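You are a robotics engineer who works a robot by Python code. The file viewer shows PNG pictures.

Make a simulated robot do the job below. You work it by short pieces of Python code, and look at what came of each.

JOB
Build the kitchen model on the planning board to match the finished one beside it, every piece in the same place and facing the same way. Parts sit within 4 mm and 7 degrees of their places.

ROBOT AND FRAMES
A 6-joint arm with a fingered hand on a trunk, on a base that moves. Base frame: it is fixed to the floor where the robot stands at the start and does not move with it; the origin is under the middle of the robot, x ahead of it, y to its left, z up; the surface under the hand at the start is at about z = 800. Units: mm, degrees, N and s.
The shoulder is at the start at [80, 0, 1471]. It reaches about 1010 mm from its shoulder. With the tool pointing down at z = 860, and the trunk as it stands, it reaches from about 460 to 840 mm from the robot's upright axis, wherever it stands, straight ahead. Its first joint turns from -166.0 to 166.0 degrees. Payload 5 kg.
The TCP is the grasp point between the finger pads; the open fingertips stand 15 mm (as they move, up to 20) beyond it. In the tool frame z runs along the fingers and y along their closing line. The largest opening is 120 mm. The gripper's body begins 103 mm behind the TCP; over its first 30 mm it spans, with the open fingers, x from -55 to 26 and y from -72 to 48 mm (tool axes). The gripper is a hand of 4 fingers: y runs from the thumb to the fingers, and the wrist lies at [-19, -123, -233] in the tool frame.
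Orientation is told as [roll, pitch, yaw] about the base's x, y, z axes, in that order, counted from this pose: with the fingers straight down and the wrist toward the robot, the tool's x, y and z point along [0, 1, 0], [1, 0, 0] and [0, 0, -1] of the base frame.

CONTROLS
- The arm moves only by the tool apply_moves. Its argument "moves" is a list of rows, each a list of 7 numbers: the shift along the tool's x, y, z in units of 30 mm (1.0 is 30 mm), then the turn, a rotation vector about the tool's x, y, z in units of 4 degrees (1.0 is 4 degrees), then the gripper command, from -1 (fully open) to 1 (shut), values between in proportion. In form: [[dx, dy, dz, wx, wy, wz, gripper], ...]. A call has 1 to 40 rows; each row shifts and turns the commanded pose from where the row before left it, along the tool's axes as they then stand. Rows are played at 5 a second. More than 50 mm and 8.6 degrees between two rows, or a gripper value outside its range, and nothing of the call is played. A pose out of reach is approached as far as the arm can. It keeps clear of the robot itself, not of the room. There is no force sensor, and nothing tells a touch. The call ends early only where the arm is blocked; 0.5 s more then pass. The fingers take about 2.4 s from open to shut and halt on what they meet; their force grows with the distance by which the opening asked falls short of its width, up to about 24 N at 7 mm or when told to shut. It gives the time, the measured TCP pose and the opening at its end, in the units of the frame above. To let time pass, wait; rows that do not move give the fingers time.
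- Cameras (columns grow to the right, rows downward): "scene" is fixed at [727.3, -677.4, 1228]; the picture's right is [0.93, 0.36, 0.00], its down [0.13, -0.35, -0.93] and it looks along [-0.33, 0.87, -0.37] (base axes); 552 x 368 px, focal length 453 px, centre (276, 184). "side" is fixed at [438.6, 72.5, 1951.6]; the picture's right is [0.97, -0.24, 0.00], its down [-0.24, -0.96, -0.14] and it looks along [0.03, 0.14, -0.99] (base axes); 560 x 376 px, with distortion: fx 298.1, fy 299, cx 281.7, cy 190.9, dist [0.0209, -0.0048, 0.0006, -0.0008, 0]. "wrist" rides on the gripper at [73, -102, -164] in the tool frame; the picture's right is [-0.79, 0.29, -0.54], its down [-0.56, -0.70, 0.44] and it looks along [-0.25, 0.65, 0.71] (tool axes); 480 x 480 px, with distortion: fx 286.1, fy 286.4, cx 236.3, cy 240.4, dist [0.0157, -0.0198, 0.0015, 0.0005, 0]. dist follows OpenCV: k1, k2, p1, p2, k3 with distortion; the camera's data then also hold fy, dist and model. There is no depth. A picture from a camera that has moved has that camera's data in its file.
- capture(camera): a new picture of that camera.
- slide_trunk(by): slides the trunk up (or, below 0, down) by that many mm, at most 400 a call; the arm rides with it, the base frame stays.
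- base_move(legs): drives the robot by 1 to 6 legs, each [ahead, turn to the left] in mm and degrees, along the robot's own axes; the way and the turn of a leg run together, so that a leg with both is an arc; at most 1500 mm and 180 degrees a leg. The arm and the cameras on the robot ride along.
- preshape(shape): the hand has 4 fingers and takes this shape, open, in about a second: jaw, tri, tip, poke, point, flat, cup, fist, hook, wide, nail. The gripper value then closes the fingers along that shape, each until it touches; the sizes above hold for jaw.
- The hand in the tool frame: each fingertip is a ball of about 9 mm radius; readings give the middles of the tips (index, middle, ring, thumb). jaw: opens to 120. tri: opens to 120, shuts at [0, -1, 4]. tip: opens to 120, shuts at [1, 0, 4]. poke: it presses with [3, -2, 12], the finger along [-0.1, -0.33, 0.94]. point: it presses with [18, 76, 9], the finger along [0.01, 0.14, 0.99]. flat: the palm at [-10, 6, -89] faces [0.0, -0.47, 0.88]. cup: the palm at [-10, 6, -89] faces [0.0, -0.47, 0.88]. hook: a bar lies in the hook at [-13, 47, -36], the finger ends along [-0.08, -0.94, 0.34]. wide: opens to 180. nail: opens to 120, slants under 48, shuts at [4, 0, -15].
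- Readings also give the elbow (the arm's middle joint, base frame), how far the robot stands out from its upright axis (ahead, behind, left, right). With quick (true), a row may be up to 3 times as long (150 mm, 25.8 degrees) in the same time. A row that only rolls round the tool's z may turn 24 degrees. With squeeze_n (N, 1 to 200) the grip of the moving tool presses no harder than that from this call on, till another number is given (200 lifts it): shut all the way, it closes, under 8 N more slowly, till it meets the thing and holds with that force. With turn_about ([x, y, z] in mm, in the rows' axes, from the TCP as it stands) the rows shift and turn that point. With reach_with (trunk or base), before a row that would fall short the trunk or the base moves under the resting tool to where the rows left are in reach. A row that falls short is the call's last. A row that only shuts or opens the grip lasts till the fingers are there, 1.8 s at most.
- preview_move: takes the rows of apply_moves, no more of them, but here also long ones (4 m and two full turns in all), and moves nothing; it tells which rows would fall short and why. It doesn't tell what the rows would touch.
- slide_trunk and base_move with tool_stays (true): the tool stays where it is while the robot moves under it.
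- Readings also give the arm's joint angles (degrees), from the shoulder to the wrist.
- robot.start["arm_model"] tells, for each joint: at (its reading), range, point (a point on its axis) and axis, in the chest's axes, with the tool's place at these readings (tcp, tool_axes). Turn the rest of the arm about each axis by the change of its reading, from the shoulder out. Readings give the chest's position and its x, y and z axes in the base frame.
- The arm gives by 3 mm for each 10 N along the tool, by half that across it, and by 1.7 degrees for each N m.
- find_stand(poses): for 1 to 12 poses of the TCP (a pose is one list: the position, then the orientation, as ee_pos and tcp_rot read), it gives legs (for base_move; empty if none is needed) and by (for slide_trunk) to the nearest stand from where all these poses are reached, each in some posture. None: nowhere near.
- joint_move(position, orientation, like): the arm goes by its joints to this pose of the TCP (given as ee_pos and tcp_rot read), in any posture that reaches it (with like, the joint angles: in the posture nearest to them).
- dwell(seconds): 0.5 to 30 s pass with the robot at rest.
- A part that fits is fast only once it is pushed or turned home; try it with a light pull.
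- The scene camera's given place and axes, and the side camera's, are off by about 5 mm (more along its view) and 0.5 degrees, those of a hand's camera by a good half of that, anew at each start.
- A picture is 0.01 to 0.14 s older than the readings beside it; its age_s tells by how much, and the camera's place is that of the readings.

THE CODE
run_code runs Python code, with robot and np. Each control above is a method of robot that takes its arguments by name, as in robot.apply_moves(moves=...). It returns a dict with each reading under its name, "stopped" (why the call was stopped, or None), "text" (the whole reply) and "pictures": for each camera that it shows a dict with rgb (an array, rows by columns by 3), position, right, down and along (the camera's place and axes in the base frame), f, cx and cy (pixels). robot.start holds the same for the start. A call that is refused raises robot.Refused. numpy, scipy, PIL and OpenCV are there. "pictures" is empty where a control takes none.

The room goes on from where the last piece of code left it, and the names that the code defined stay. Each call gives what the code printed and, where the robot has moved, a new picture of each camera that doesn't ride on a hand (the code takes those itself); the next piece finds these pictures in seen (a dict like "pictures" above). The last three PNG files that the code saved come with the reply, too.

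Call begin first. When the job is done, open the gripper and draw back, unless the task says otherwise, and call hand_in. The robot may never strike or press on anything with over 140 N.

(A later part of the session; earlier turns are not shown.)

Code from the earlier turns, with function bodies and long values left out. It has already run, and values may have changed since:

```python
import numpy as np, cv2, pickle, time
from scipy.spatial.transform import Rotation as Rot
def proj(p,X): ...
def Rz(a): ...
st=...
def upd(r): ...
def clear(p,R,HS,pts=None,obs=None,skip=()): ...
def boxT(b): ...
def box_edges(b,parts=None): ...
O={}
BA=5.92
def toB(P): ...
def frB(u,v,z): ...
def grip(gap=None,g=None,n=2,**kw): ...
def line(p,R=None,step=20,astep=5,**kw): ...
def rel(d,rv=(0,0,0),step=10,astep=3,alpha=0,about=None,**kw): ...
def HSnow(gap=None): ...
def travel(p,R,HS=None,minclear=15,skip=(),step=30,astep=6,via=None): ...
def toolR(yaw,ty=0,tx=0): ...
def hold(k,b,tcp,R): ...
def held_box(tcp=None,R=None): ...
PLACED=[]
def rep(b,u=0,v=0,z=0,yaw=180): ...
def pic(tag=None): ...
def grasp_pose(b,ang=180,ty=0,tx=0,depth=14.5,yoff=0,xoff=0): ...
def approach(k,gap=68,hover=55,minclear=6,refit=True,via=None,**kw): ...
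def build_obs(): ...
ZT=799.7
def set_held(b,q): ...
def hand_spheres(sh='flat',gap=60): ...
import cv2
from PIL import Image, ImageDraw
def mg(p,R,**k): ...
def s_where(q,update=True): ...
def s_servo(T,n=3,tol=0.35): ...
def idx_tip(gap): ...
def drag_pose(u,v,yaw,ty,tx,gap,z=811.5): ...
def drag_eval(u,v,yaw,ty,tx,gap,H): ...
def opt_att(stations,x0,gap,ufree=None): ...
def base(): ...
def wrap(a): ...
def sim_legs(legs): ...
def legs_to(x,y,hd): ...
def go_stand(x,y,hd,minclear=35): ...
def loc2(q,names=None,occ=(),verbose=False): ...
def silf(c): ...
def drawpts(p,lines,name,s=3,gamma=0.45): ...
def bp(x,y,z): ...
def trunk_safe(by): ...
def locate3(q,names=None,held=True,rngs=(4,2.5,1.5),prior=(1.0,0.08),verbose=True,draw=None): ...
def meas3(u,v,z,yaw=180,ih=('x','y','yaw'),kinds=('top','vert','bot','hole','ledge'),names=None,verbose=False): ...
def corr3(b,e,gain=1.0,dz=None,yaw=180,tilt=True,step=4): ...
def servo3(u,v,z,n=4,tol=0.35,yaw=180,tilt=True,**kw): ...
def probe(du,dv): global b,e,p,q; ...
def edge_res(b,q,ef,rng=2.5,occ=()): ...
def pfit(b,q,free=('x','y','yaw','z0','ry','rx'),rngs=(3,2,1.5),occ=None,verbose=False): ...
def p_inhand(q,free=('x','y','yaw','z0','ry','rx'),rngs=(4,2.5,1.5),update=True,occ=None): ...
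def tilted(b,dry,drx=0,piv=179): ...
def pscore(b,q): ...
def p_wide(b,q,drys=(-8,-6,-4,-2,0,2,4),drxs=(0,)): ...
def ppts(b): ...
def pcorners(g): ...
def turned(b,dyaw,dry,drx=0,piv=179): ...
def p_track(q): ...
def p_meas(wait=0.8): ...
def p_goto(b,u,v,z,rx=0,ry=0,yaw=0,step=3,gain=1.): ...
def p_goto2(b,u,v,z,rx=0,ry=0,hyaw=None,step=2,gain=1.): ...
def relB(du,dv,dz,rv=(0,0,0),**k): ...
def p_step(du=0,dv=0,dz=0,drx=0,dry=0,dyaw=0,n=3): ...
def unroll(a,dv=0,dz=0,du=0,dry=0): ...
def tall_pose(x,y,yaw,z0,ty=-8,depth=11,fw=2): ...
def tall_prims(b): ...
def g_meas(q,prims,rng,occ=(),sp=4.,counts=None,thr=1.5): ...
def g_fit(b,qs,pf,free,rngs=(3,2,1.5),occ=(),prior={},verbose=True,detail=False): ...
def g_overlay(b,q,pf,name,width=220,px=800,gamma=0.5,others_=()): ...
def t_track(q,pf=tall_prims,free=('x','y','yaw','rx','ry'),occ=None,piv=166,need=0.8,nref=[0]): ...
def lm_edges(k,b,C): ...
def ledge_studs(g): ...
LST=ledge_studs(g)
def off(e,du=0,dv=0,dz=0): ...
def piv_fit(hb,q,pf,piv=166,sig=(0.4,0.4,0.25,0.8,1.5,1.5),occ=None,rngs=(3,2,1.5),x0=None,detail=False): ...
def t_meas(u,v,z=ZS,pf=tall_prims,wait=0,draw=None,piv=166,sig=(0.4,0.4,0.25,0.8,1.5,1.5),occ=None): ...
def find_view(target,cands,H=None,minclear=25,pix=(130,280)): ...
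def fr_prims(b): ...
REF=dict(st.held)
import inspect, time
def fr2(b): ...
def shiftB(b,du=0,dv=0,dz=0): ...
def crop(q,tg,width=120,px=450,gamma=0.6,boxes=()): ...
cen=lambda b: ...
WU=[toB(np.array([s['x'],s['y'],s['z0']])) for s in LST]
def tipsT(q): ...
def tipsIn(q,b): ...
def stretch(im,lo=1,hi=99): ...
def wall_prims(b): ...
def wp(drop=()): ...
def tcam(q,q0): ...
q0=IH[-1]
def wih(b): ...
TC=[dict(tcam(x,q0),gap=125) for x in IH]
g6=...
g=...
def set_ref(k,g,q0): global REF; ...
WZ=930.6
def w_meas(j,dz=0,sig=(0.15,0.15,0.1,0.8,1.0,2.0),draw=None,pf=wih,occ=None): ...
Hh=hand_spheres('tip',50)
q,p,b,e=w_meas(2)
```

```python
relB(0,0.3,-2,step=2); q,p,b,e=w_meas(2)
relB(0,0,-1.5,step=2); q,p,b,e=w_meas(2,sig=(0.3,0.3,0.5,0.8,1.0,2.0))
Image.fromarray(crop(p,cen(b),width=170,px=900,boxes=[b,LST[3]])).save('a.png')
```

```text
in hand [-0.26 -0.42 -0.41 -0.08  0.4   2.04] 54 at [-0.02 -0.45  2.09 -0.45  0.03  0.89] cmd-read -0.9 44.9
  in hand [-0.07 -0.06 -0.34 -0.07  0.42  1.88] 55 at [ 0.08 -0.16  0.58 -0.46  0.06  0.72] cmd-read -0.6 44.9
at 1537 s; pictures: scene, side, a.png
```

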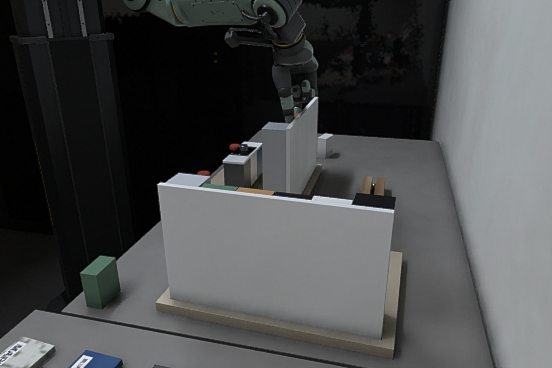

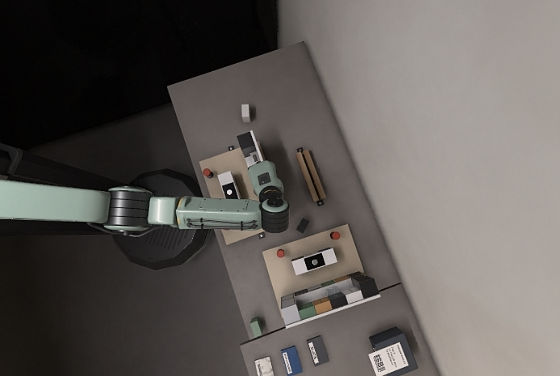

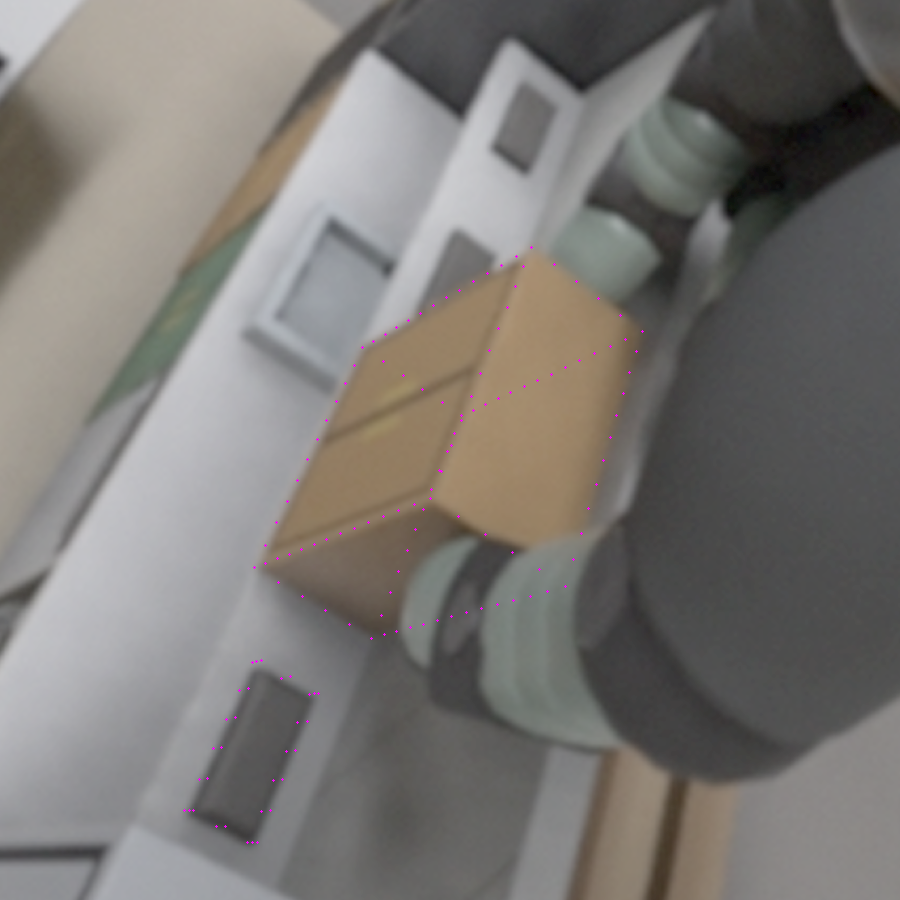

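```python
relB(0,0,-1.2,step=2); q,p,b,e=w_meas(2,sig=(0.3,0.3,0.5,0.8,1.0,2.0))
print(toB(p['tcp']),toB(st.cp),tipsIn(p,b))
grip(52); grip(60)
st.held=None; O['w_orange']=dict(b,rx=0,ry=0,z0=WZ); 
relB(-1.5,0,8,step=4); relB(-2,0,22,step=8)
q=pic(); p=locate3(q,verbose=True)
g=g_fit(O['w_orange'],[p],wp((1,)),('x','y','yaw','z0','ry'),detail=True); print(rep(g,WU[2][0],WU[2][1],WZ))
g=g_fit(O['w_orange'],[p],wp((1,)),('x','y','yaw','h'),detail=True); print(rep(g,WU[2][0],WU[2][1],WZ))
Image.fromarray(crop(p,cen(g),width=170,px=900,boxes=[g,LST[3]])).save('a.png')
```

```text
in hand [0.34 0.27 0.45 0.07 0.54 1.93] 56 at [-0.38 -0.25  0.51 -0.32  0.18  0.76] cmd-read -1.3 44.4
[  9.48 -25.5  991.91] [ 11.71 -27.   990.27] [[-0.6, -32.8, -3.2], [-1.6, 32.8, -3.8]]
loc3 n 464 e [-1.03  0.28  2.35 -0.11 -0.17  0.05] mad 0.25 {'board': 48, 'dark': 14, 'orange': 12, 'top_isl': 41, 'top_long': 70, 'panel': 120, 'tallK': 91, 'fridge': 68}
{'x': 420.25, 'y': 244.42, 'yaw': 185.38, 'z0': 932.13, 'ry': 0.84} n [59] good 52 mad 0.19
    {0: (11, 0.12), 1: (8, 0.14), 2: (10, -0.09), 3: (2, -0.24), 4: (6, -0.62), 5: (5, -0.27), 6: (2, -0.15), 7: (5, 0.59), 8: (10, 0.1)}
[-0.67 -0.55  1.53 -0.54  0.    0.84]
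{'x': 420.43, 'y': 245.53, 'yaw': 185.79, 'h': 58.92} n [59] good 50 mad 0.19
    {0: (11, 0.08), 1: (8, -0.1), 2: (10, -0.09), 3: (2, -0.82), 4: (7, -0.31), 5: (5, -0.63), 6: (2, -0.08), 7: (4, 1.1), 8: (10, 0.27)}
[-0.38  0.54  0.   -0.13  0.    0.  ]
at 1543 s; pictures: scene, side, a.png
```

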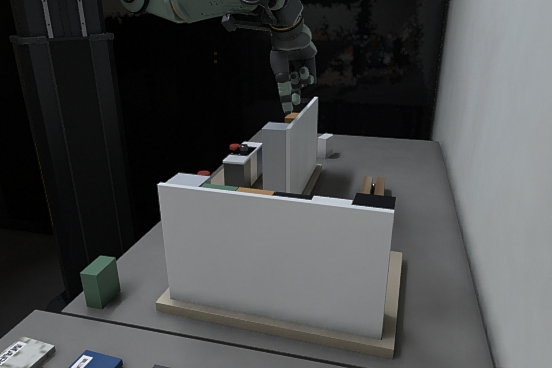

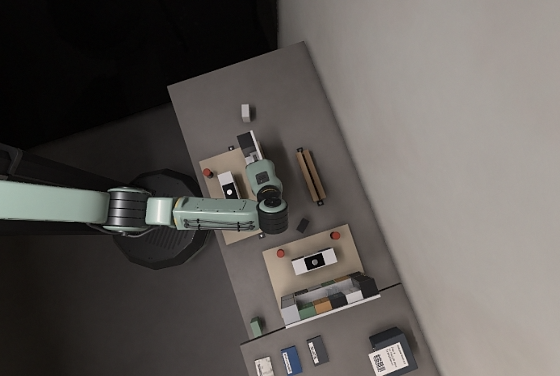

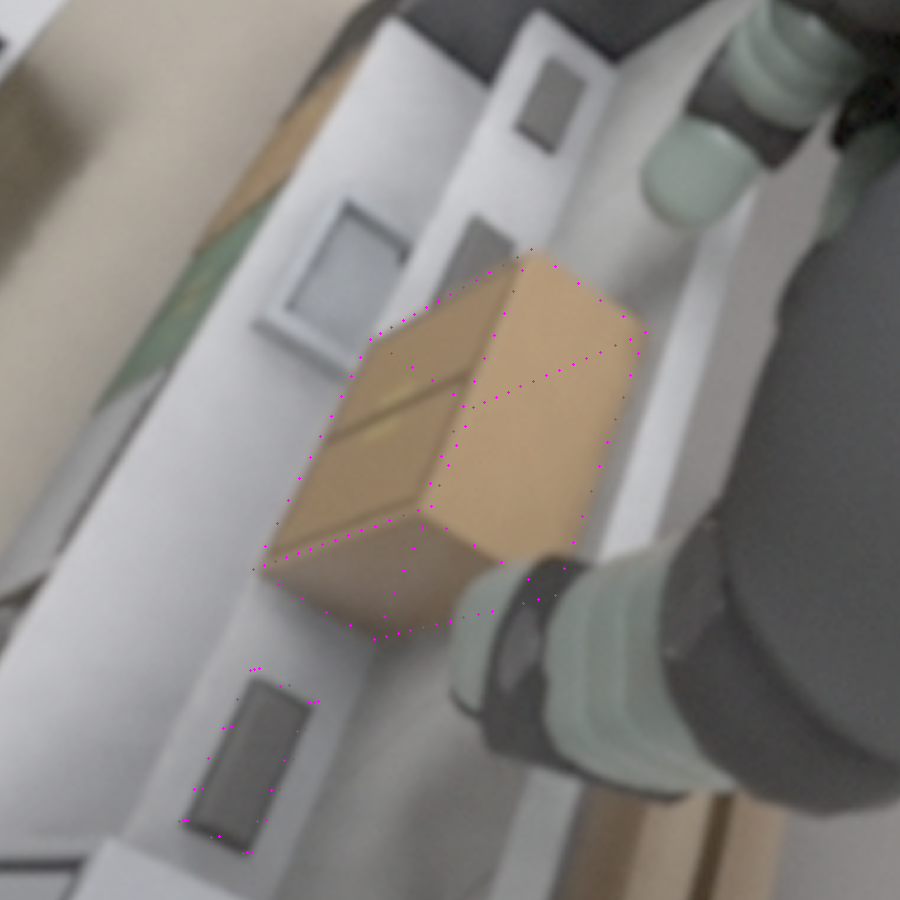

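```python
P_=frB(WU[2][0]-0.3,WU[2][1],WZ); O['w_orange']=dict(g,x=P_[0],y=P_[1],z0=WZ,h=59.5,yaw=BA+180,rx=0,ry=0); PLACED.append('w_orange'); build_obs()
tg=frB(-3,-25,935)
cands=[]
for yw in (-20,0,20,40,60):
    for tx in (0,15,30,-15,-30):
        for ty in (0,15,30,-15,-30):
            R_=toolR(yw,ty,tx)
            for u in (-110,-80,-50):
                for v in (-130,-90,-50,-10,30):
                    for z in (940,980,1020):
                        cands.append((frB(u,v,z),R_))
t0=time.time(); out=find_view(tg,cands,minclear=25); print(time.time()-t0,len(out))
for o in out[:8]: print(o[:5],toB(o[5]),Rot.from_matrix(o[6]).as_rotvec().round(2))
```

```text
35.74450874328613 540
(9, 302, 44, 6, [198.0, 171.0]) [-110. -130.  940.] [1.25 2.08 0.16]
(14, 306, 43, 10, [182.0, 182.0]) [-110. -130.  940.] [1.42 2.19 0.38]
(22, 222, 28, 8, [183.0, 132.0]) [-110.  -90.  940.] [ 2.08  1.57 -0.38]
(17, 298, 40, 13, [187.0, 250.0]) [-80. -90. 980.] [0.87 2.28 0.32]
(17, 301, 37, 7, [197.0, 275.0]) [-80.  30. 980.] [ 1.88  1.53 -0.16]
(15, 328, 32, 25, [195.0, 248.0]) [ -80. -130.  980.] [0.47 2.43 0.47]
(18, 291, 42, 10, [198.0, 288.0]) [-80. -50. 980.] [0.87 2.28 0.32]
(15, 336, 51, 15, [186.0, 221.0]) [-110. -130.  980.] [0.87 2.28 0.32]
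at 1543 s; pictures: none, as the robot has not moved
```

```python
o=out[3]
relB(-25,0,15,step=12)
travel(o[5],o[6],minclear=20,via=[(frB(-70,-50,1040),toolR(60,0,0))]); q=pic(); p=locate3(q); VF=(o[5],o[6])
def upright(q,tg,width=340,px=(1300,900),gamma=0.65,boxes=()):
    tg=np.array(tg,float); C=q['position']; a=(tg-C)/np.linalg.norm(tg-C); r=np.cross(a,[0,0,1.]); r/=np.linalg.norm(r); d=np.cross(a,r); s=width/px[0]
    X,Y=np.meshgrid(np.arange(px[0])-px[0]/2,np.arange(px[1])-px[1]/2); P=tg+X[...,None]*s*r+Y[...,None]*s*d
    uv=proj(q,P.reshape(-1,3)).reshape(px[1],px[0],2).astype(np.float32); im=(255*(cv2.remap(q['rgb'],uv[...,0],uv[...,1],cv2.INTER_CUBIC)/255.)**gamma).astype(np.uint8).copy(); L=np.linalg.norm(tg-C)
    for b in boxes:
        for e_ in box_edges(b):
            n=max(3,int(np.linalg.norm(e_[1]-e_[0])/4)); Q=e_[0]+(e_[1]-e_[0])*np.linspace(0,1,n)[:,None]-C; Q=Q*(L/(Q@a))[:,None]
            for w in np.c_[Q@r/s+px[0]/2,Q@d/s+px[1]/2]: cv2.circle(im,tuple(w.round().astype(int)),1,(255,0,255),-1)
    return im
Image.fromarray(upright(p,frB(0,-10,910),width=360)).save('a.png')
Image.fromarray(upright(p,frB(0,-25,950),width=130,px=(900,900),boxes=[O['w_orange']])).save('b.png')
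```

```text
loc3 n 458 e [-1.58  0.51 -0.46 -0.05 -0.13 -0.01] mad 0.34 {'board': 21, 'dark': 7, 'orange': 9, 'top_isl': 68, 'oven': 9, 'top_long': 67, 'panel': 100, 'tallK': 84, 'fridge': 35, 'w_orange': 58}
at 1548 s; pictures: scene, side, a.png, b.png
```

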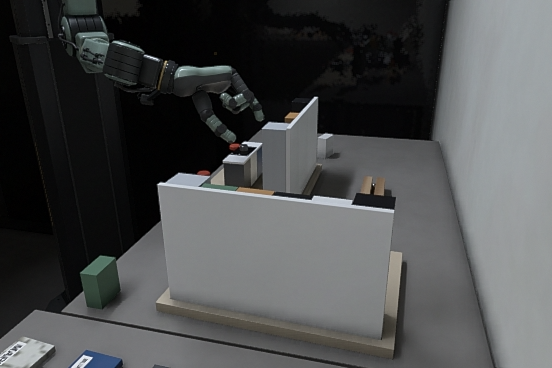

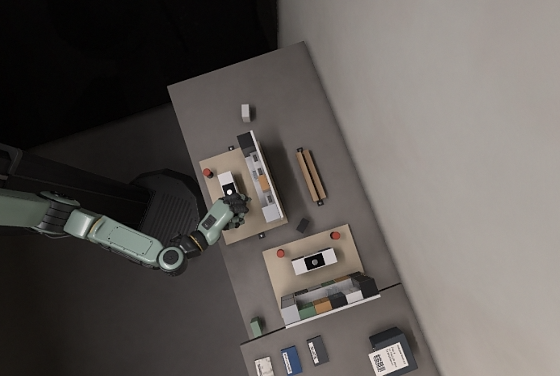

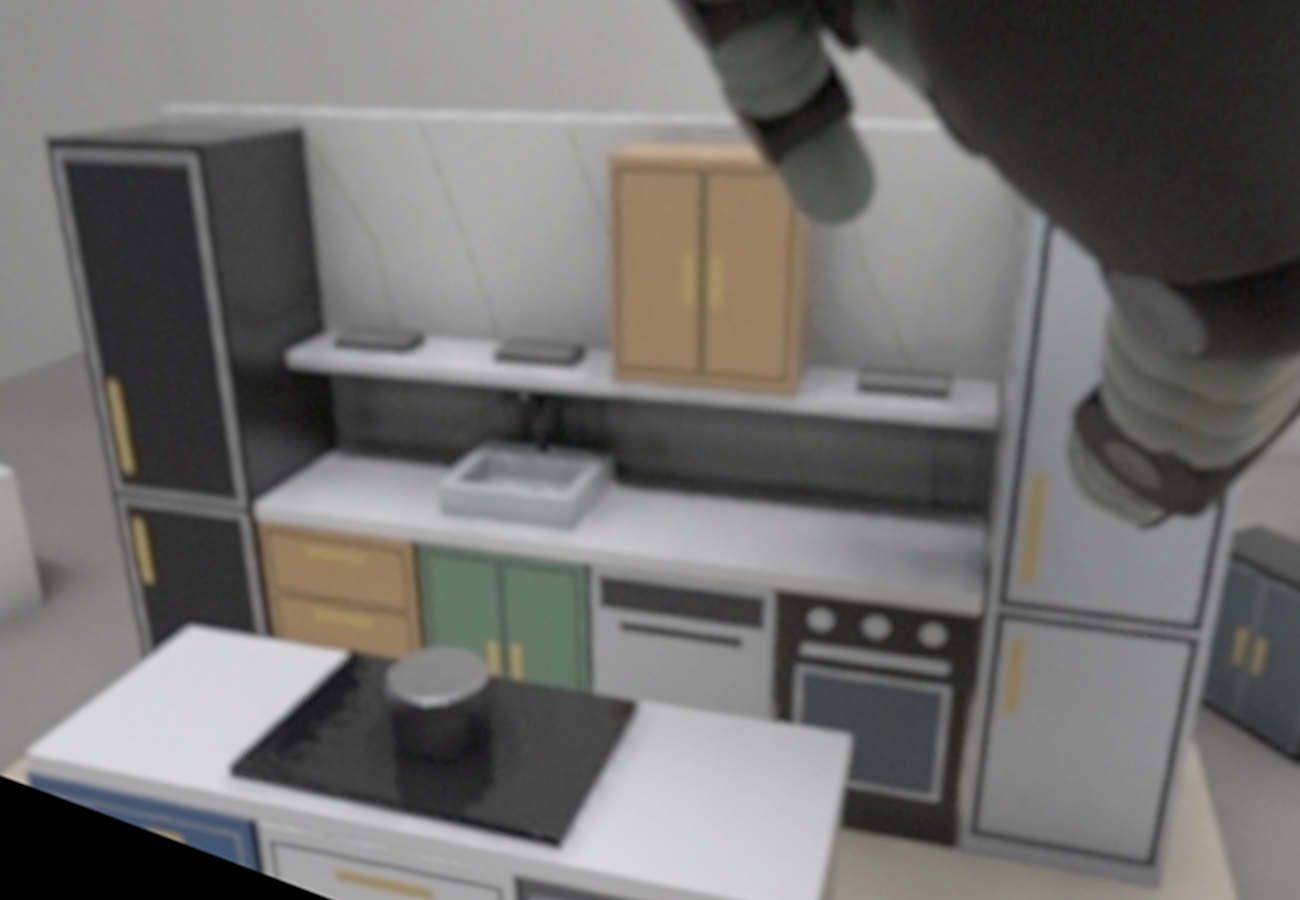

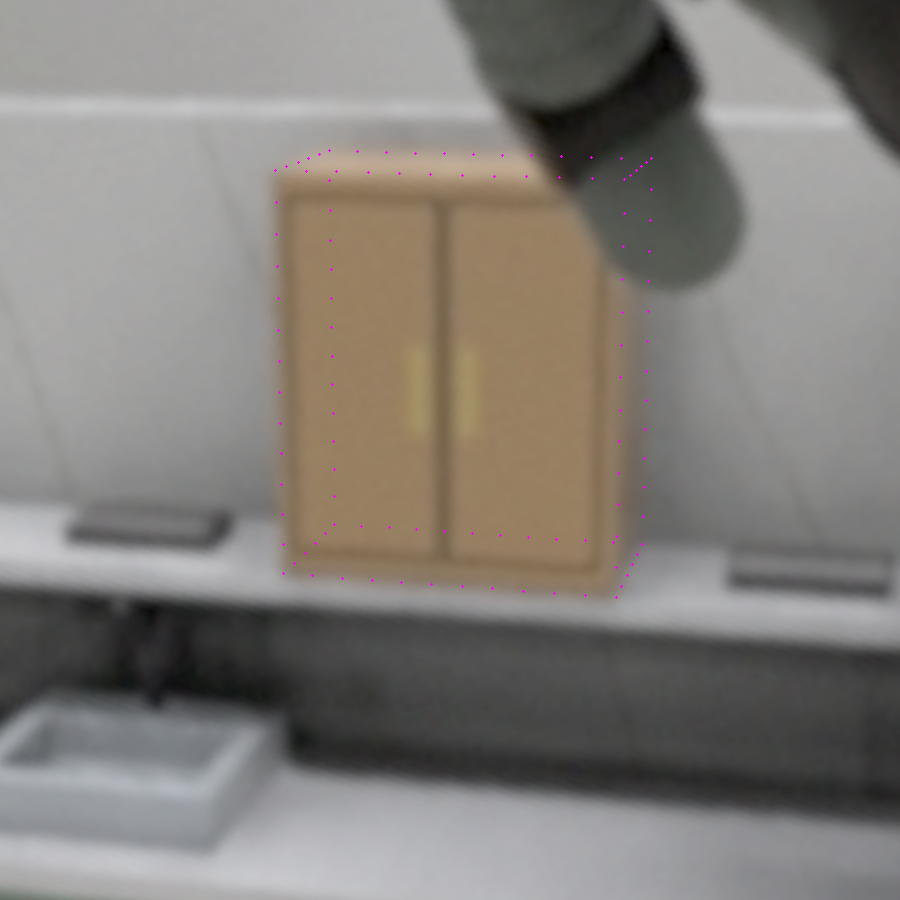

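```python
travel(frB(-70,-50,1040),toolR(60,0,0),minclear=20)
grip(66)
pg,Rg=approach('w_white',gap=66,hover=40,ang=90,ty=-8,depth=-2.5,via=[(frB(-40,150,1070),toolR(70,-8,0)),(frB(20,290,1050),toolR(78,-8,0))])
q=pic()
W0=dict(d=26.9,w=49.6,h=59.5,ri=2.25,rt=2.3,rx=0,ry=0,z0=ZT)
g=g_fit(dict(O['w_white'],**W0,pol=-1),[q],wp((1,9)),('x','y','yaw'),detail=True)
Image.fromarray(np.hstack([crop(q,cen(g),width=120,px=700),g_overlay(g,q,wall_prims,'t.png',width=120,px=700)])).save('a.png')
```

```text
grasp clear 32.7 panel marg 31.5
{'x': 413.94, 'y': 557.08, 'yaw': 167.6} n 137 views 1 mad 0.22
 seen-known [ 0.31 -0.93 -0.46]
{'x': 413.66, 'y': 556.92, 'yaw': 168.92} n [60] good 60 mad 0.11
    {0: (11, 0.07), 1: (8, 0.02), 2: (10, -0.14), 3: (9, 0.12), 4: (9, -0.03), 5: (5, 0.15), 6: (3, 0.31), 7: (5, -0.28)}
at 1557 s; pictures: scene, side, pre.png, t.png, a.png
```

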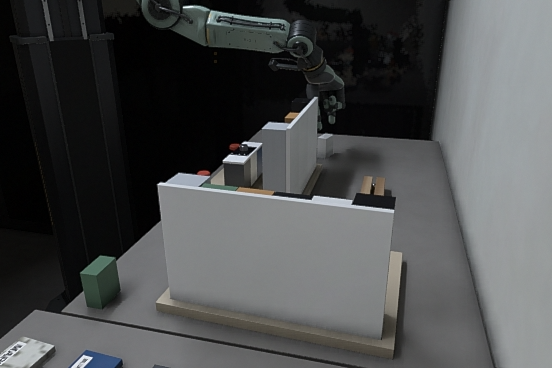

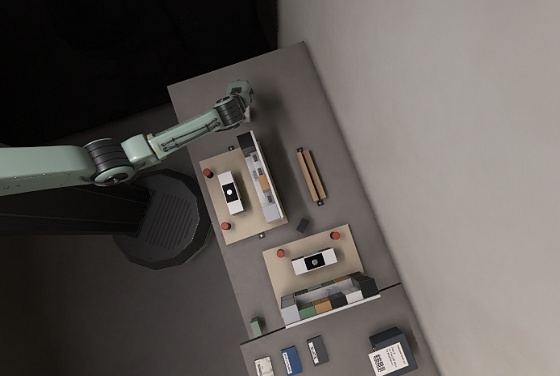

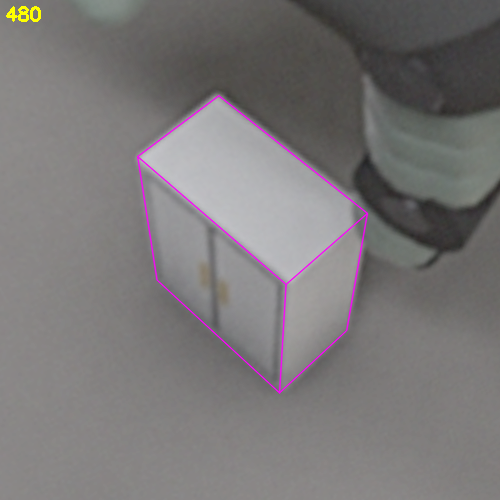

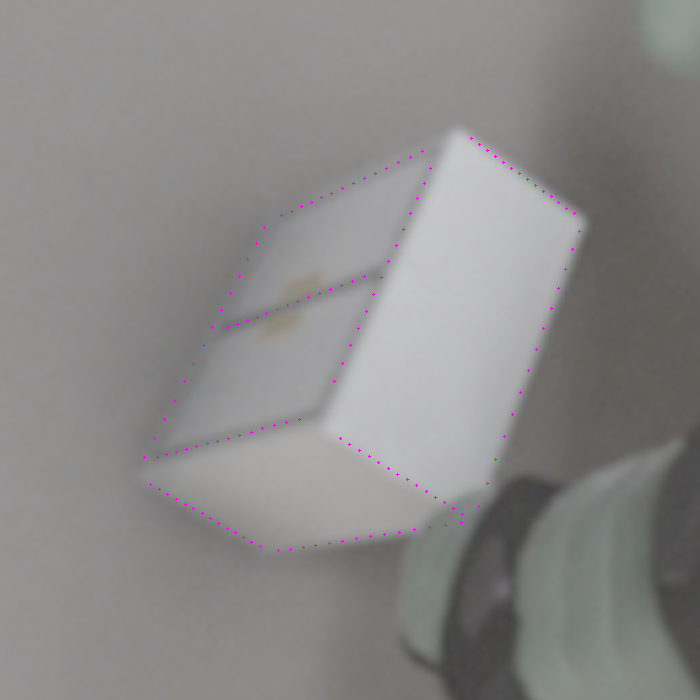

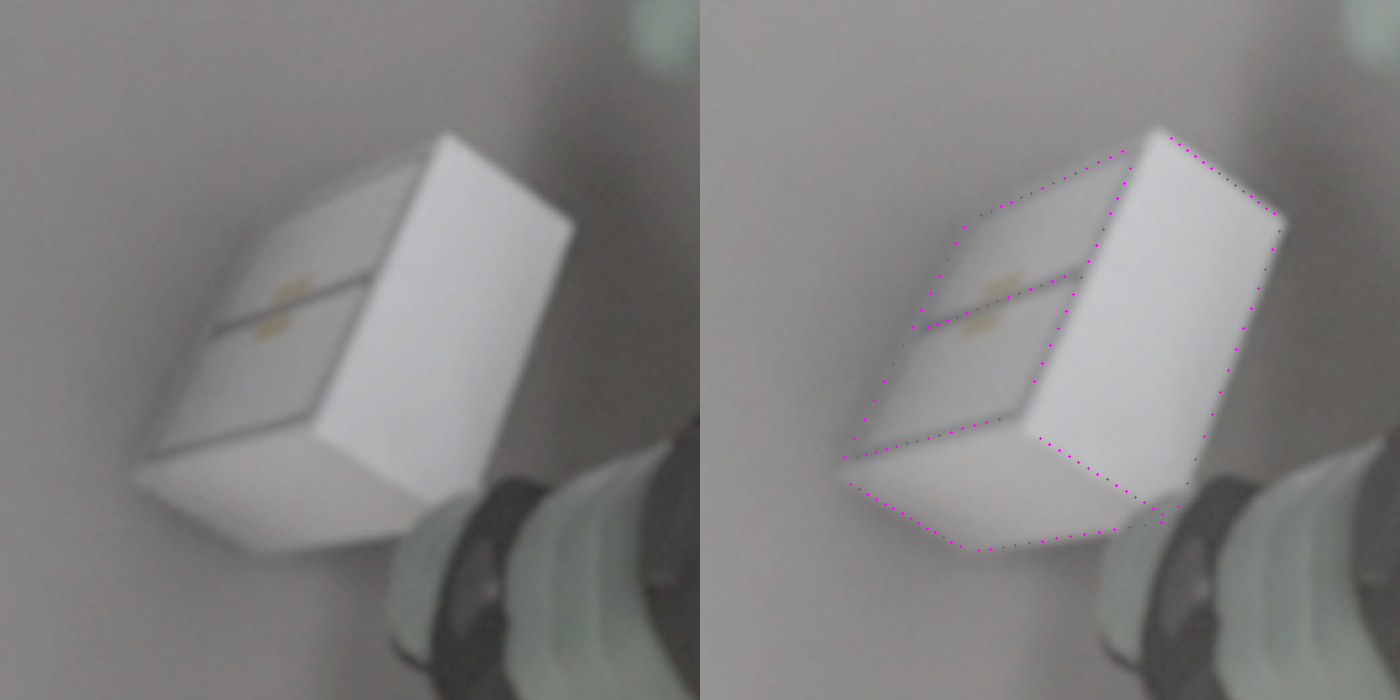

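```python
O['w_white']=dict(g)
def w_down(k,depth=-2.5,ty=-8):
    pg,Rg=grasp_pose(O[k],ang=90,ty=ty,depth=depth)
    print(clear(pg,Rg,hand_spheres('tip',66),skip=(k,)),mg(pg,Rg))
    line(pg+[0,0,10],Rg,step=10); line(pg,Rg,step=3); grip(58)
    return w_look(k)
def w_look(k,free=('x','y','yaw')):
    q=pic(); f=g_fit(O[k],[dict(q,gap=125)],lambda b:[p for i,p in enumerate(wih(b)) if i not in(1,9)],free,rngs=(4,2.5,1.5),detail=True); print('tips',tipsIn(q,f),q['gap'],'read-cmd',(q['tcp']-st.cp).round(1))
    g_overlay(f,q,wih,'a.png',width=130,px=700); return q,f
q,f=w_down('w_white')
```

```text
(np.float64(31.540792875902312), 'panel') 31.799011037028208
{'x': 415.25, 'y': 557.5, 'yaw': 168.71} n [51] good 48 mad 0.18
    {0: (10, 0.07), 1: (8, -0.32), 2: (11, -0.13), 3: (1, 0.49), 4: (8, 0.33), 5: (5, 0.26), 6: (3, 0.05), 7: (5, -0.28)}
tips [[2.0, -37.8, -2.7], [2.4, 38.4, -2.8]] 57.4 read-cmd [-0.4  1.1 -0.8]
at 1561 s; pictures: scene, side, a.png
```

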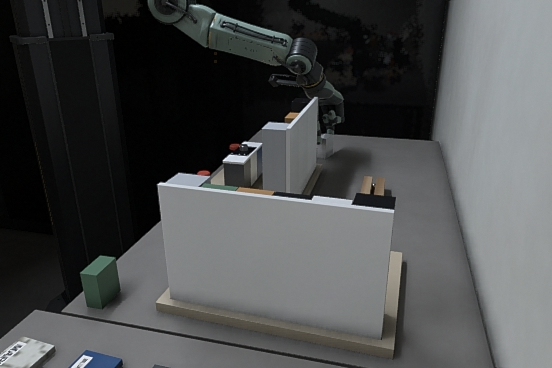

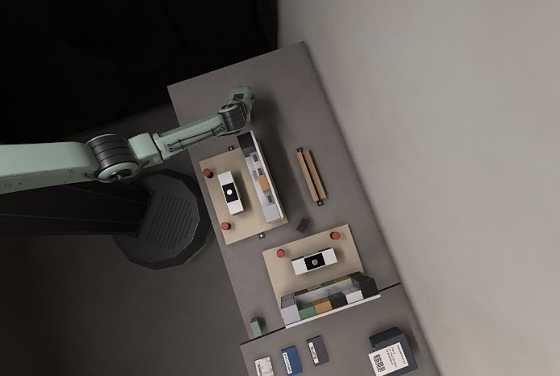

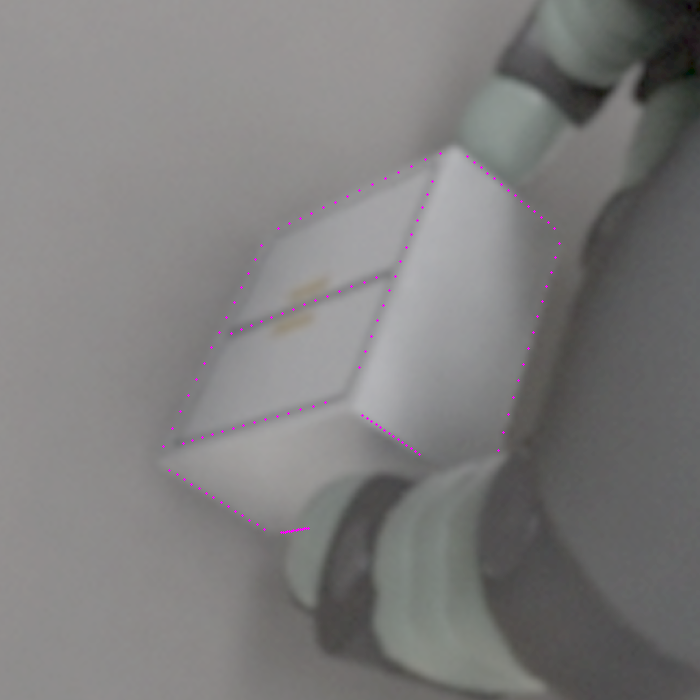

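```python
def w_center(k,f,q,tgt=(-0.7,0,-2.3)):
    Rb,c=boxT(f); T=q['tcp']+np.array([[0,-0.5,4.7]])@q['R'].T; X=((T-c)@Rb)[0]-[0,0,f['h']]; d=np.array(tgt)-X; print('pinch at',X.round(1)); rel(Rb@d,step=2)
O['w_white']=dict(f); w_center('w_white',f,q); q,f=w_look('w_white')
Rb,c=boxT(f); print(((q['tcp']+q['R']@np.array([0,-.5,4.7])-c)@Rb-[0,0,f['h']]).round(1))
```

```text
pinch at [ 2.   0.2 -3.4]
{'x': 414.33, 'y': 556.8, 'yaw': 168.94} n [54] good 54 mad 0.13
    {0: (10, 0.06), 1: (8, -0.11), 2: (11, -0.21), 3: (3, 0.27), 4: (9, 0.04), 5: (5, 0.25), 6: (3, 0.13), 7: (5, -0.32)}
tips [[-2.0, -38.4, -1.3], [-1.2, 37.8, -1.4]] 57.4 read-cmd [-0.1  0.5 -0.5]
[-1.8 -0.4 -2. ]
at 1562 s; pictures: scene, side, a.png
```

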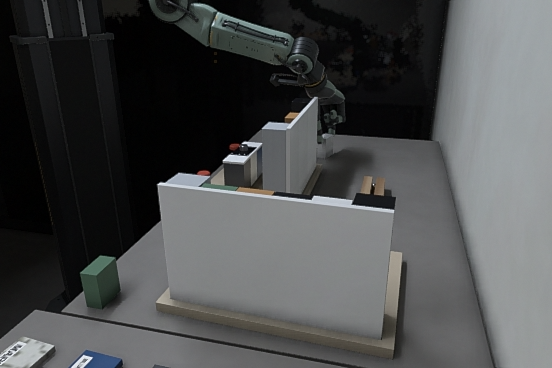

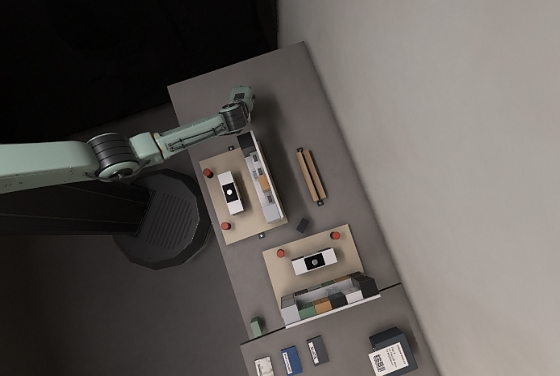

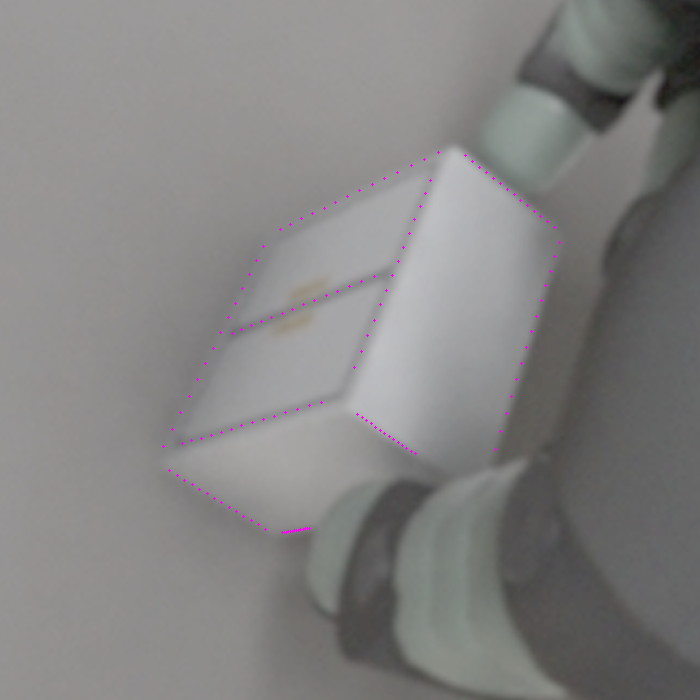

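```python
O['w_white']=dict(f); rel(Rb@np.array([1.0,0.2,-0.7]),step=2)
def w_close(k):
    grip(53); grip(45.5,squeeze_n=200,n=4); q,f=w_look(k); O[k]=dict(f)
    hold(k,f,q['tcp'],q['R']); build_obs()
    rel([0,0,8],step=3); upd(robot.dwell(seconds=1.0)); q=pic(); hb=held_box(q['tcp'],q['R'])
    g,x=piv_fit(hb,dict(q,gap=125),lambda b:[p for i,p in enumerate(wih(b)) if i not in(1,)],57,(0.5,0.5,0.5,0.8,1,2),rngs=(3,2,1.5),detail=True); print(tipsIn(q,g),q['gap'])
    g_overlay(g,q,wih,'a.png',width=130,px=700); return q,g
q,g=w_close('w_white')
```

```text
{'x': 413.77, 'y': 557.25, 'yaw': 169.13} n [52] good 51 mad 0.12
    {0: (10, 0.02), 1: (8, -0.14), 2: (11, -0.09), 3: (3, 0.13), 4: (9, 0.13), 5: (4, 0.31), 6: (2, 0.08), 7: (5, -0.22)}
tips [[-0.3, -34.3, -1.1], [-0.5, 32.5, -0.6]] 44.9 read-cmd [-0.9  1.3  0.9]
    [ 0.01 -0.19 -0.41 -0.01 -0.25  0.45] 56 {0: (10, 0.02), 1: (8, -0.11), 2: (11, -0.07), 3: (3, 0.16), 4: (9, 0.16), 5: (4, 0.25), 6: (2, -0.08), 7: (5, -0.01), 8: (6, 0.02)}
[[-0.3, -34.5, -0.8], [-0.5, 32.3, -0.1]] 45.3
at 1568 s; pictures: scene, side, a.png
```

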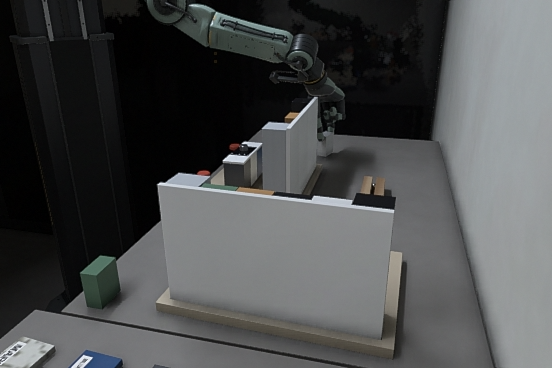

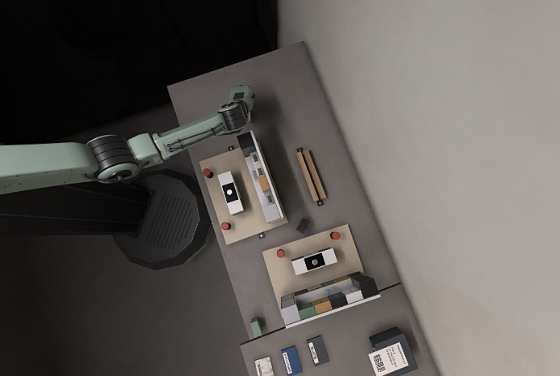

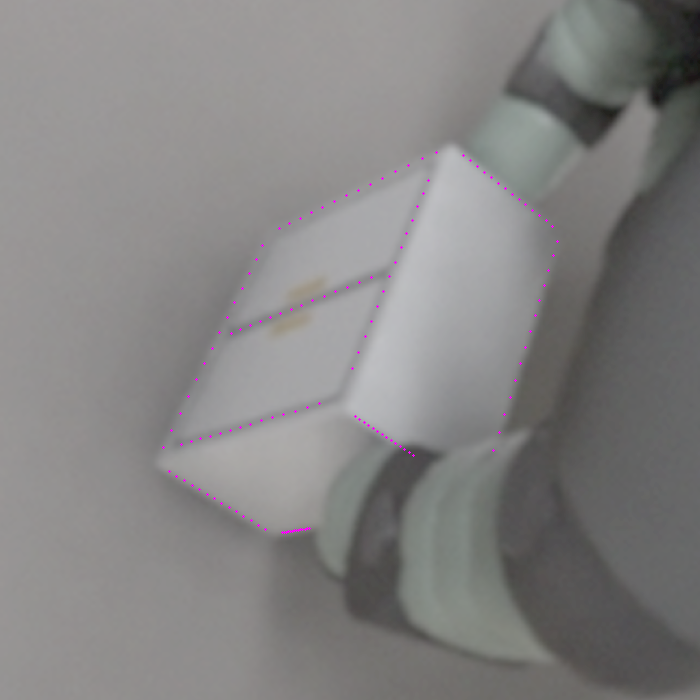

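```python
rel([0,0,-8.3],step=3); grip(54)
O['w_white']=dict(f,**{k:g[k] for k in('x','y','yaw')}); st.held=None; build_obs()
rel([0,0,-2.2],step=2); q,f=w_look('w_white'); O['w_white']=dict(f)
Rb,c=boxT(f); print(((q['tcp']+q['R']@np.array([0,-.5,4.7])-c)@Rb-[0,0,f['h']]).round(1))
def w_close(k):
    grip(45.5,squeeze_n=200,n=4); q,f=w_look(k); O[k]=dict(f)
    hold(k,f,q['tcp'],q['R']); build_obs()
    rel([0,0,8],step=3); upd(robot.dwell(seconds=1.0)); q=pic(); hb=held_box(q['tcp'],q['R'])
    g,x=piv_fit(hb,dict(q,gap=125),lambda b:[p for i,p in enumerate(wih(b)) if i not in(1,)],57,(0.5,0.5,0.5,0.8,1,2),rngs=(3,2,1.5),detail=True); print(tipsIn(q,g),q['gap'])
    g_overlay(g,q,wih,'a.png',width=130,px=700); return q,g
q,g=w_close('w_white')
```

```text
{'x': 413.65, 'y': 556.19, 'yaw': 169.62} n [54] good 51 mad 0.16
    {0: (10, 0.07), 1: (8, -0.1), 2: (11, -0.26), 3: (3, 0.4), 4: (9, 0.03), 5: (5, 0.41), 6: (3, -0.01), 7: (5, -0.32)}
tips [[-2.2, -36.1, -4.0], [-0.5, 35.6, -3.5]] 53.6 read-cmd [-0.1  0.3  0.4]
[-1.4 -0.6 -4.3]
{'x': 414.82, 'y': 554.94, 'yaw': 169.4} n [52] good 50 mad 0.16
    {0: (10, 0.05), 1: (8, -0.22), 2: (11, -0.13), 3: (3, 0.17), 4: (8, 0.17), 5: (5, 0.17), 6: (2, 0.18), 7: (5, -0.23)}
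tips [[-1.0, -33.3, -3.9], [0.1, 32.3, -3.6]] 45.9 read-cmd [ 0.6 -0.6  1. ]
    [0.09 0.3  0.21 0.   0.14 0.39] 55 {0: (10, 0.03), 1: (8, -0.18), 2: (11, 0.02), 3: (3, 0.18), 4: (8, 0.29), 5: (5, 0.11), 6: (2, -0.13), 7: (5, 0.03), 8: (7, 0.01)}
[[-1.0, -32.6, -2.8], [0.1, 32.3, -2.4]] 47.0
at 1576 s; pictures: scene, side, a.png
```

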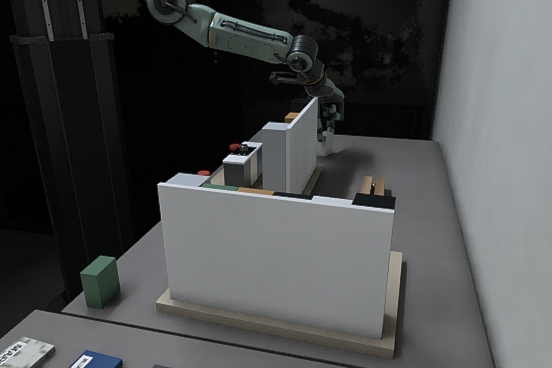

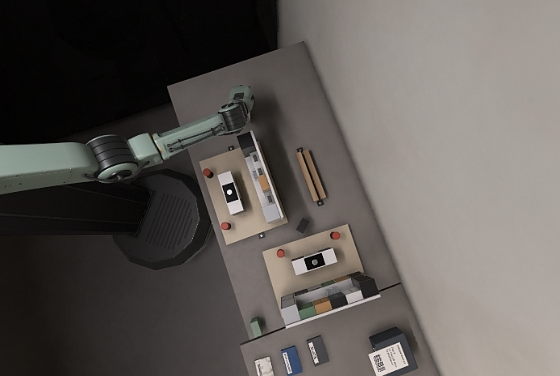

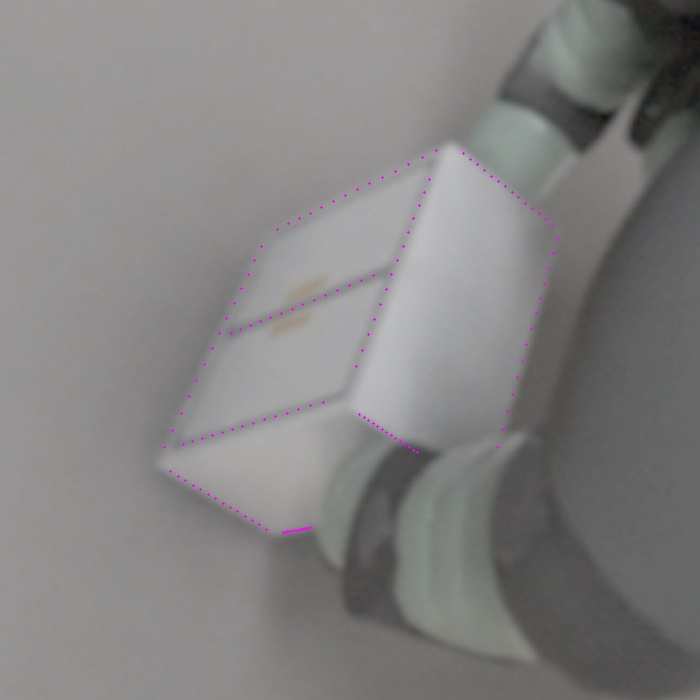

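```python
set_ref('w_white',g,q); IH=[q]
way=[(st.cp+[0,0,70],st.cR),(frB(0,280,1030),toolR(80,-8,0)),(frB(-65,200,1035),toolR(80,-8,0)),(frB(-65,100,1035),toolR(88,-8,0)),(frB(-40,62,1030),toolR(96,-8,0))]
for P_,R_ in way: print(round(mg(P_,R_),1),clear(P_,R_,HSnow()))
for P_,R_ in way:
    travel(P_,R_,minclear=12,step=18,astep=3); IH.append(pic())
q0=IH[-1]; hb=held_box(q0['tcp'],q0['R']); TC=[dict(tcam(x,q0),gap=125) for x in IH]
Image.fromarray(np.vstack([np.hstack([crop(x,cen(hb),width=110,px=560,boxes=[hb]) for x in TC[i:i+3]]) for i in (0,3)])).save('a.png')
wihW=lambda b:[p for i,p in enumerate(wih(b)) if i not in(1,)]
for x in TC:
    g,xx=piv_fit(hb,x,wihW,57,(0.5,0.5,0.5,0.8,1,2),occ=[],rngs=(3,2,1.5),detail=True)
```

```text
42.3 (np.float64(76.0103128931633), 'table')
30.1 (np.float64(91.93292815782206), 'tallK')
21.2 (np.float64(38.802358552344074), 'tallK')
11.2 (np.float64(23.997619350847053), 'tallK')
7.8 (np.float64(16.85521299365978), 'tallK')
    [-0.01  0.02  0.02  0.03  0.03 -0.  ] 56 {0: (10, 0.04), 1: (8, -0.18), 2: (11, 0.01), 3: (3, 0.18), 4: (8, 0.28), 5: (5, 0.13), 6: (2, -0.08), 7: (5, 0.04), 8: (8, 0.03)}
    [-0.02 -0.    0.03  0.17  0.21 -0.21] 60 {0: (10, 0.03), 1: (8, -0.12), 2: (11, -0.06), 3: (3, 0.15), 4: (7, 0.19), 5: (5, 0.11), 6: (2, -0.02), 7: (5, -0.01), 8: (10, -0.07)}
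    [-0.4   0.11 -0.12 -0.62  0.14 -0.49] 61 {0: (10, 0.04), 1: (8, -0.08), 2: (11, -0.03), 3: (3, 0.08), 4: (8, 0.12), 5: (5, 0.08), 6: (2, -0.0), 7: (5, -0.0), 8: (10, -0.1)}
    [-0.35  0.12 -0.19 -0.65  0.14 -0.44] 58 {0: (10, 0.05), 1: (8, -0.06), 2: (11, -0.04), 3: (3, 0.08), 4: (7, 0.12), 5: (5, 0.03), 6: (2, -0.04), 7: (5, 0.02), 8: (10, 0.0)}
    [ 0.   -0.07 -0.12  0.09  0.39 -0.15] 58 {0: (10, 0.09), 1: (8, -0.01), 2: (11, -0.09), 3: (3, -0.01), 4: (8, 0.06), 5: (5, -0.06), 6: (2, 0.02), 7: (5, -0.01), 8: (8, 0.05)}
    [-0.04 -0.23 -0.09 -0.04  0.42 -0.58] 55 {0: (10, -0.01), 1: (8, -0.15), 2: (11, -0.22), 3: (3, 0.0), 4: (8, 0.05), 5: (5, -0.11), 6: (2, -0.18), 7: (5, -0.15), 8: (10, -0.76)}
at 1587 s; pictures: scene, side, a.png
```

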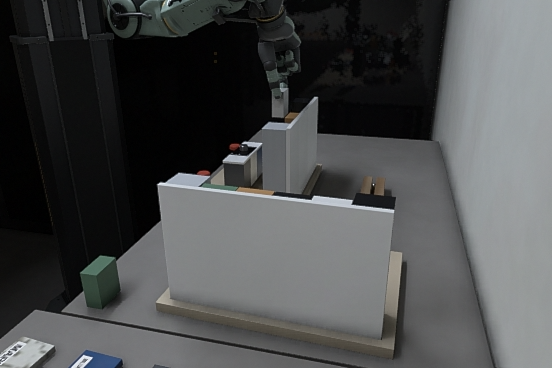

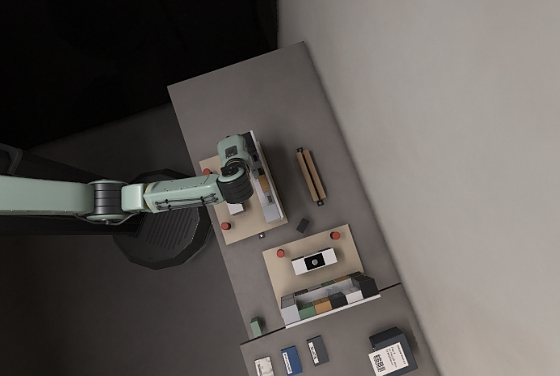

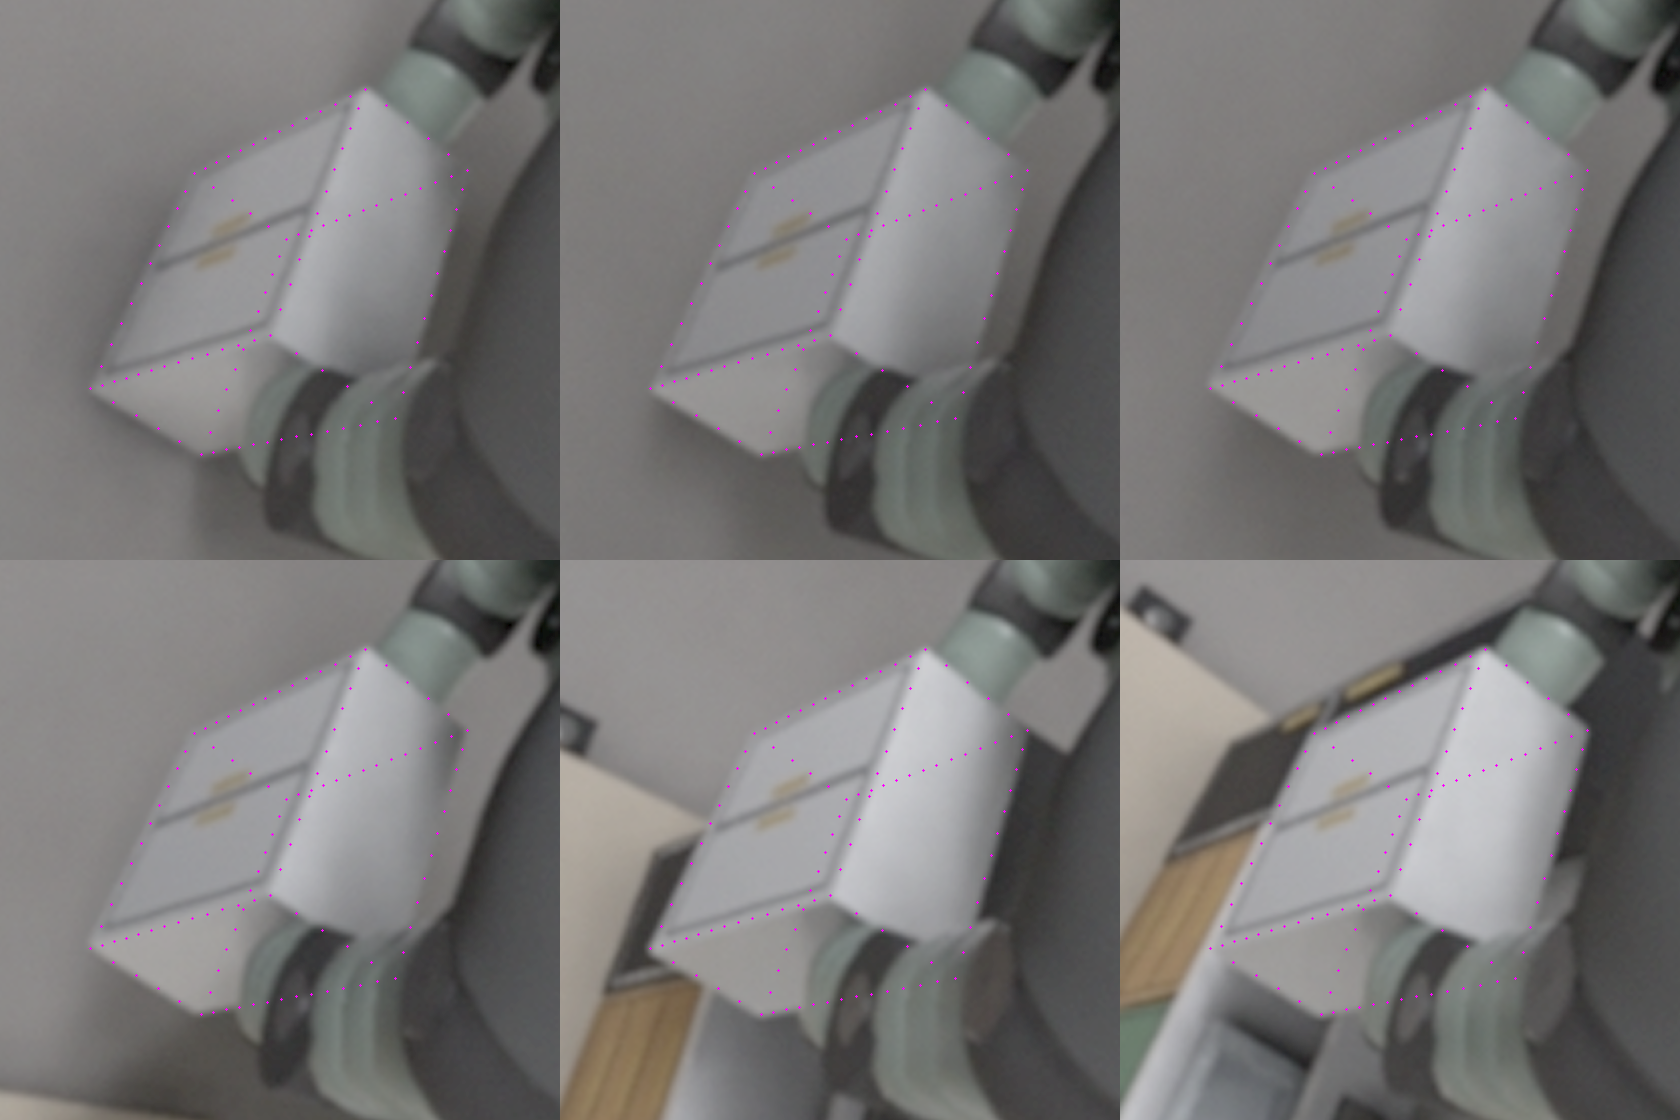

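```python
g,xx=piv_fit(hb,TC[4],wihW,57,(0.5,0.5,0.5,0.8,1,2),occ=[],rngs=(3,2,1.5)); st.held['b']=dict(g); set_held(g,q0); REF=dict(st.held)
wihS=lambda b:[p for i,p in enumerate(wih(b)) if i not in(1,9)]
q,p,b,e=w_meas(0,pf=wihS,occ=[])
corr3(b,off(e,-8,-7,30),step=8)
q,p,b,e=w_meas(0,pf=wihS,occ=[])
corr3(b,off(e,-3,-3,24),step=4)
q,p,b,e=w_meas(0,pf=wihS,occ=[],draw='b.png'); print(toB(p['tcp']))
```

```text
in hand [-0.02 -0.01 -0.01 -0.06  0.02 -0.03] 51 at [-52.6  -15.6   39.11   0.63   0.92   0.07] cmd-read 0.0 47.0
  in hand [-0.05 -0.02 -0.03 -0.02 -0.03 -0.05] 51 at [-6.55 -7.88 30.84  0.25  0.22  0.14] cmd-read -1.1 47.0
loc3 n 250 e [-0.69  0.41  1.16  0.01  0.19 -0.08] mad 0.22 {'board': 37, 'orange': 15, 'top_isl': 12, 'top_long': 46, 'panel': 45, 'tallK': 65, 'w_orange': 30}
  in hand [-0.08 -0.01 -0.04  0.05  0.01 -0.08] 49 at [-4.32 -2.15 24.09  0.32 -0.13  0.04] cmd-read -0.0 47.0
[   6.2    75.68 1015.17]
at 1591 s; pictures: scene, side, b.png
```

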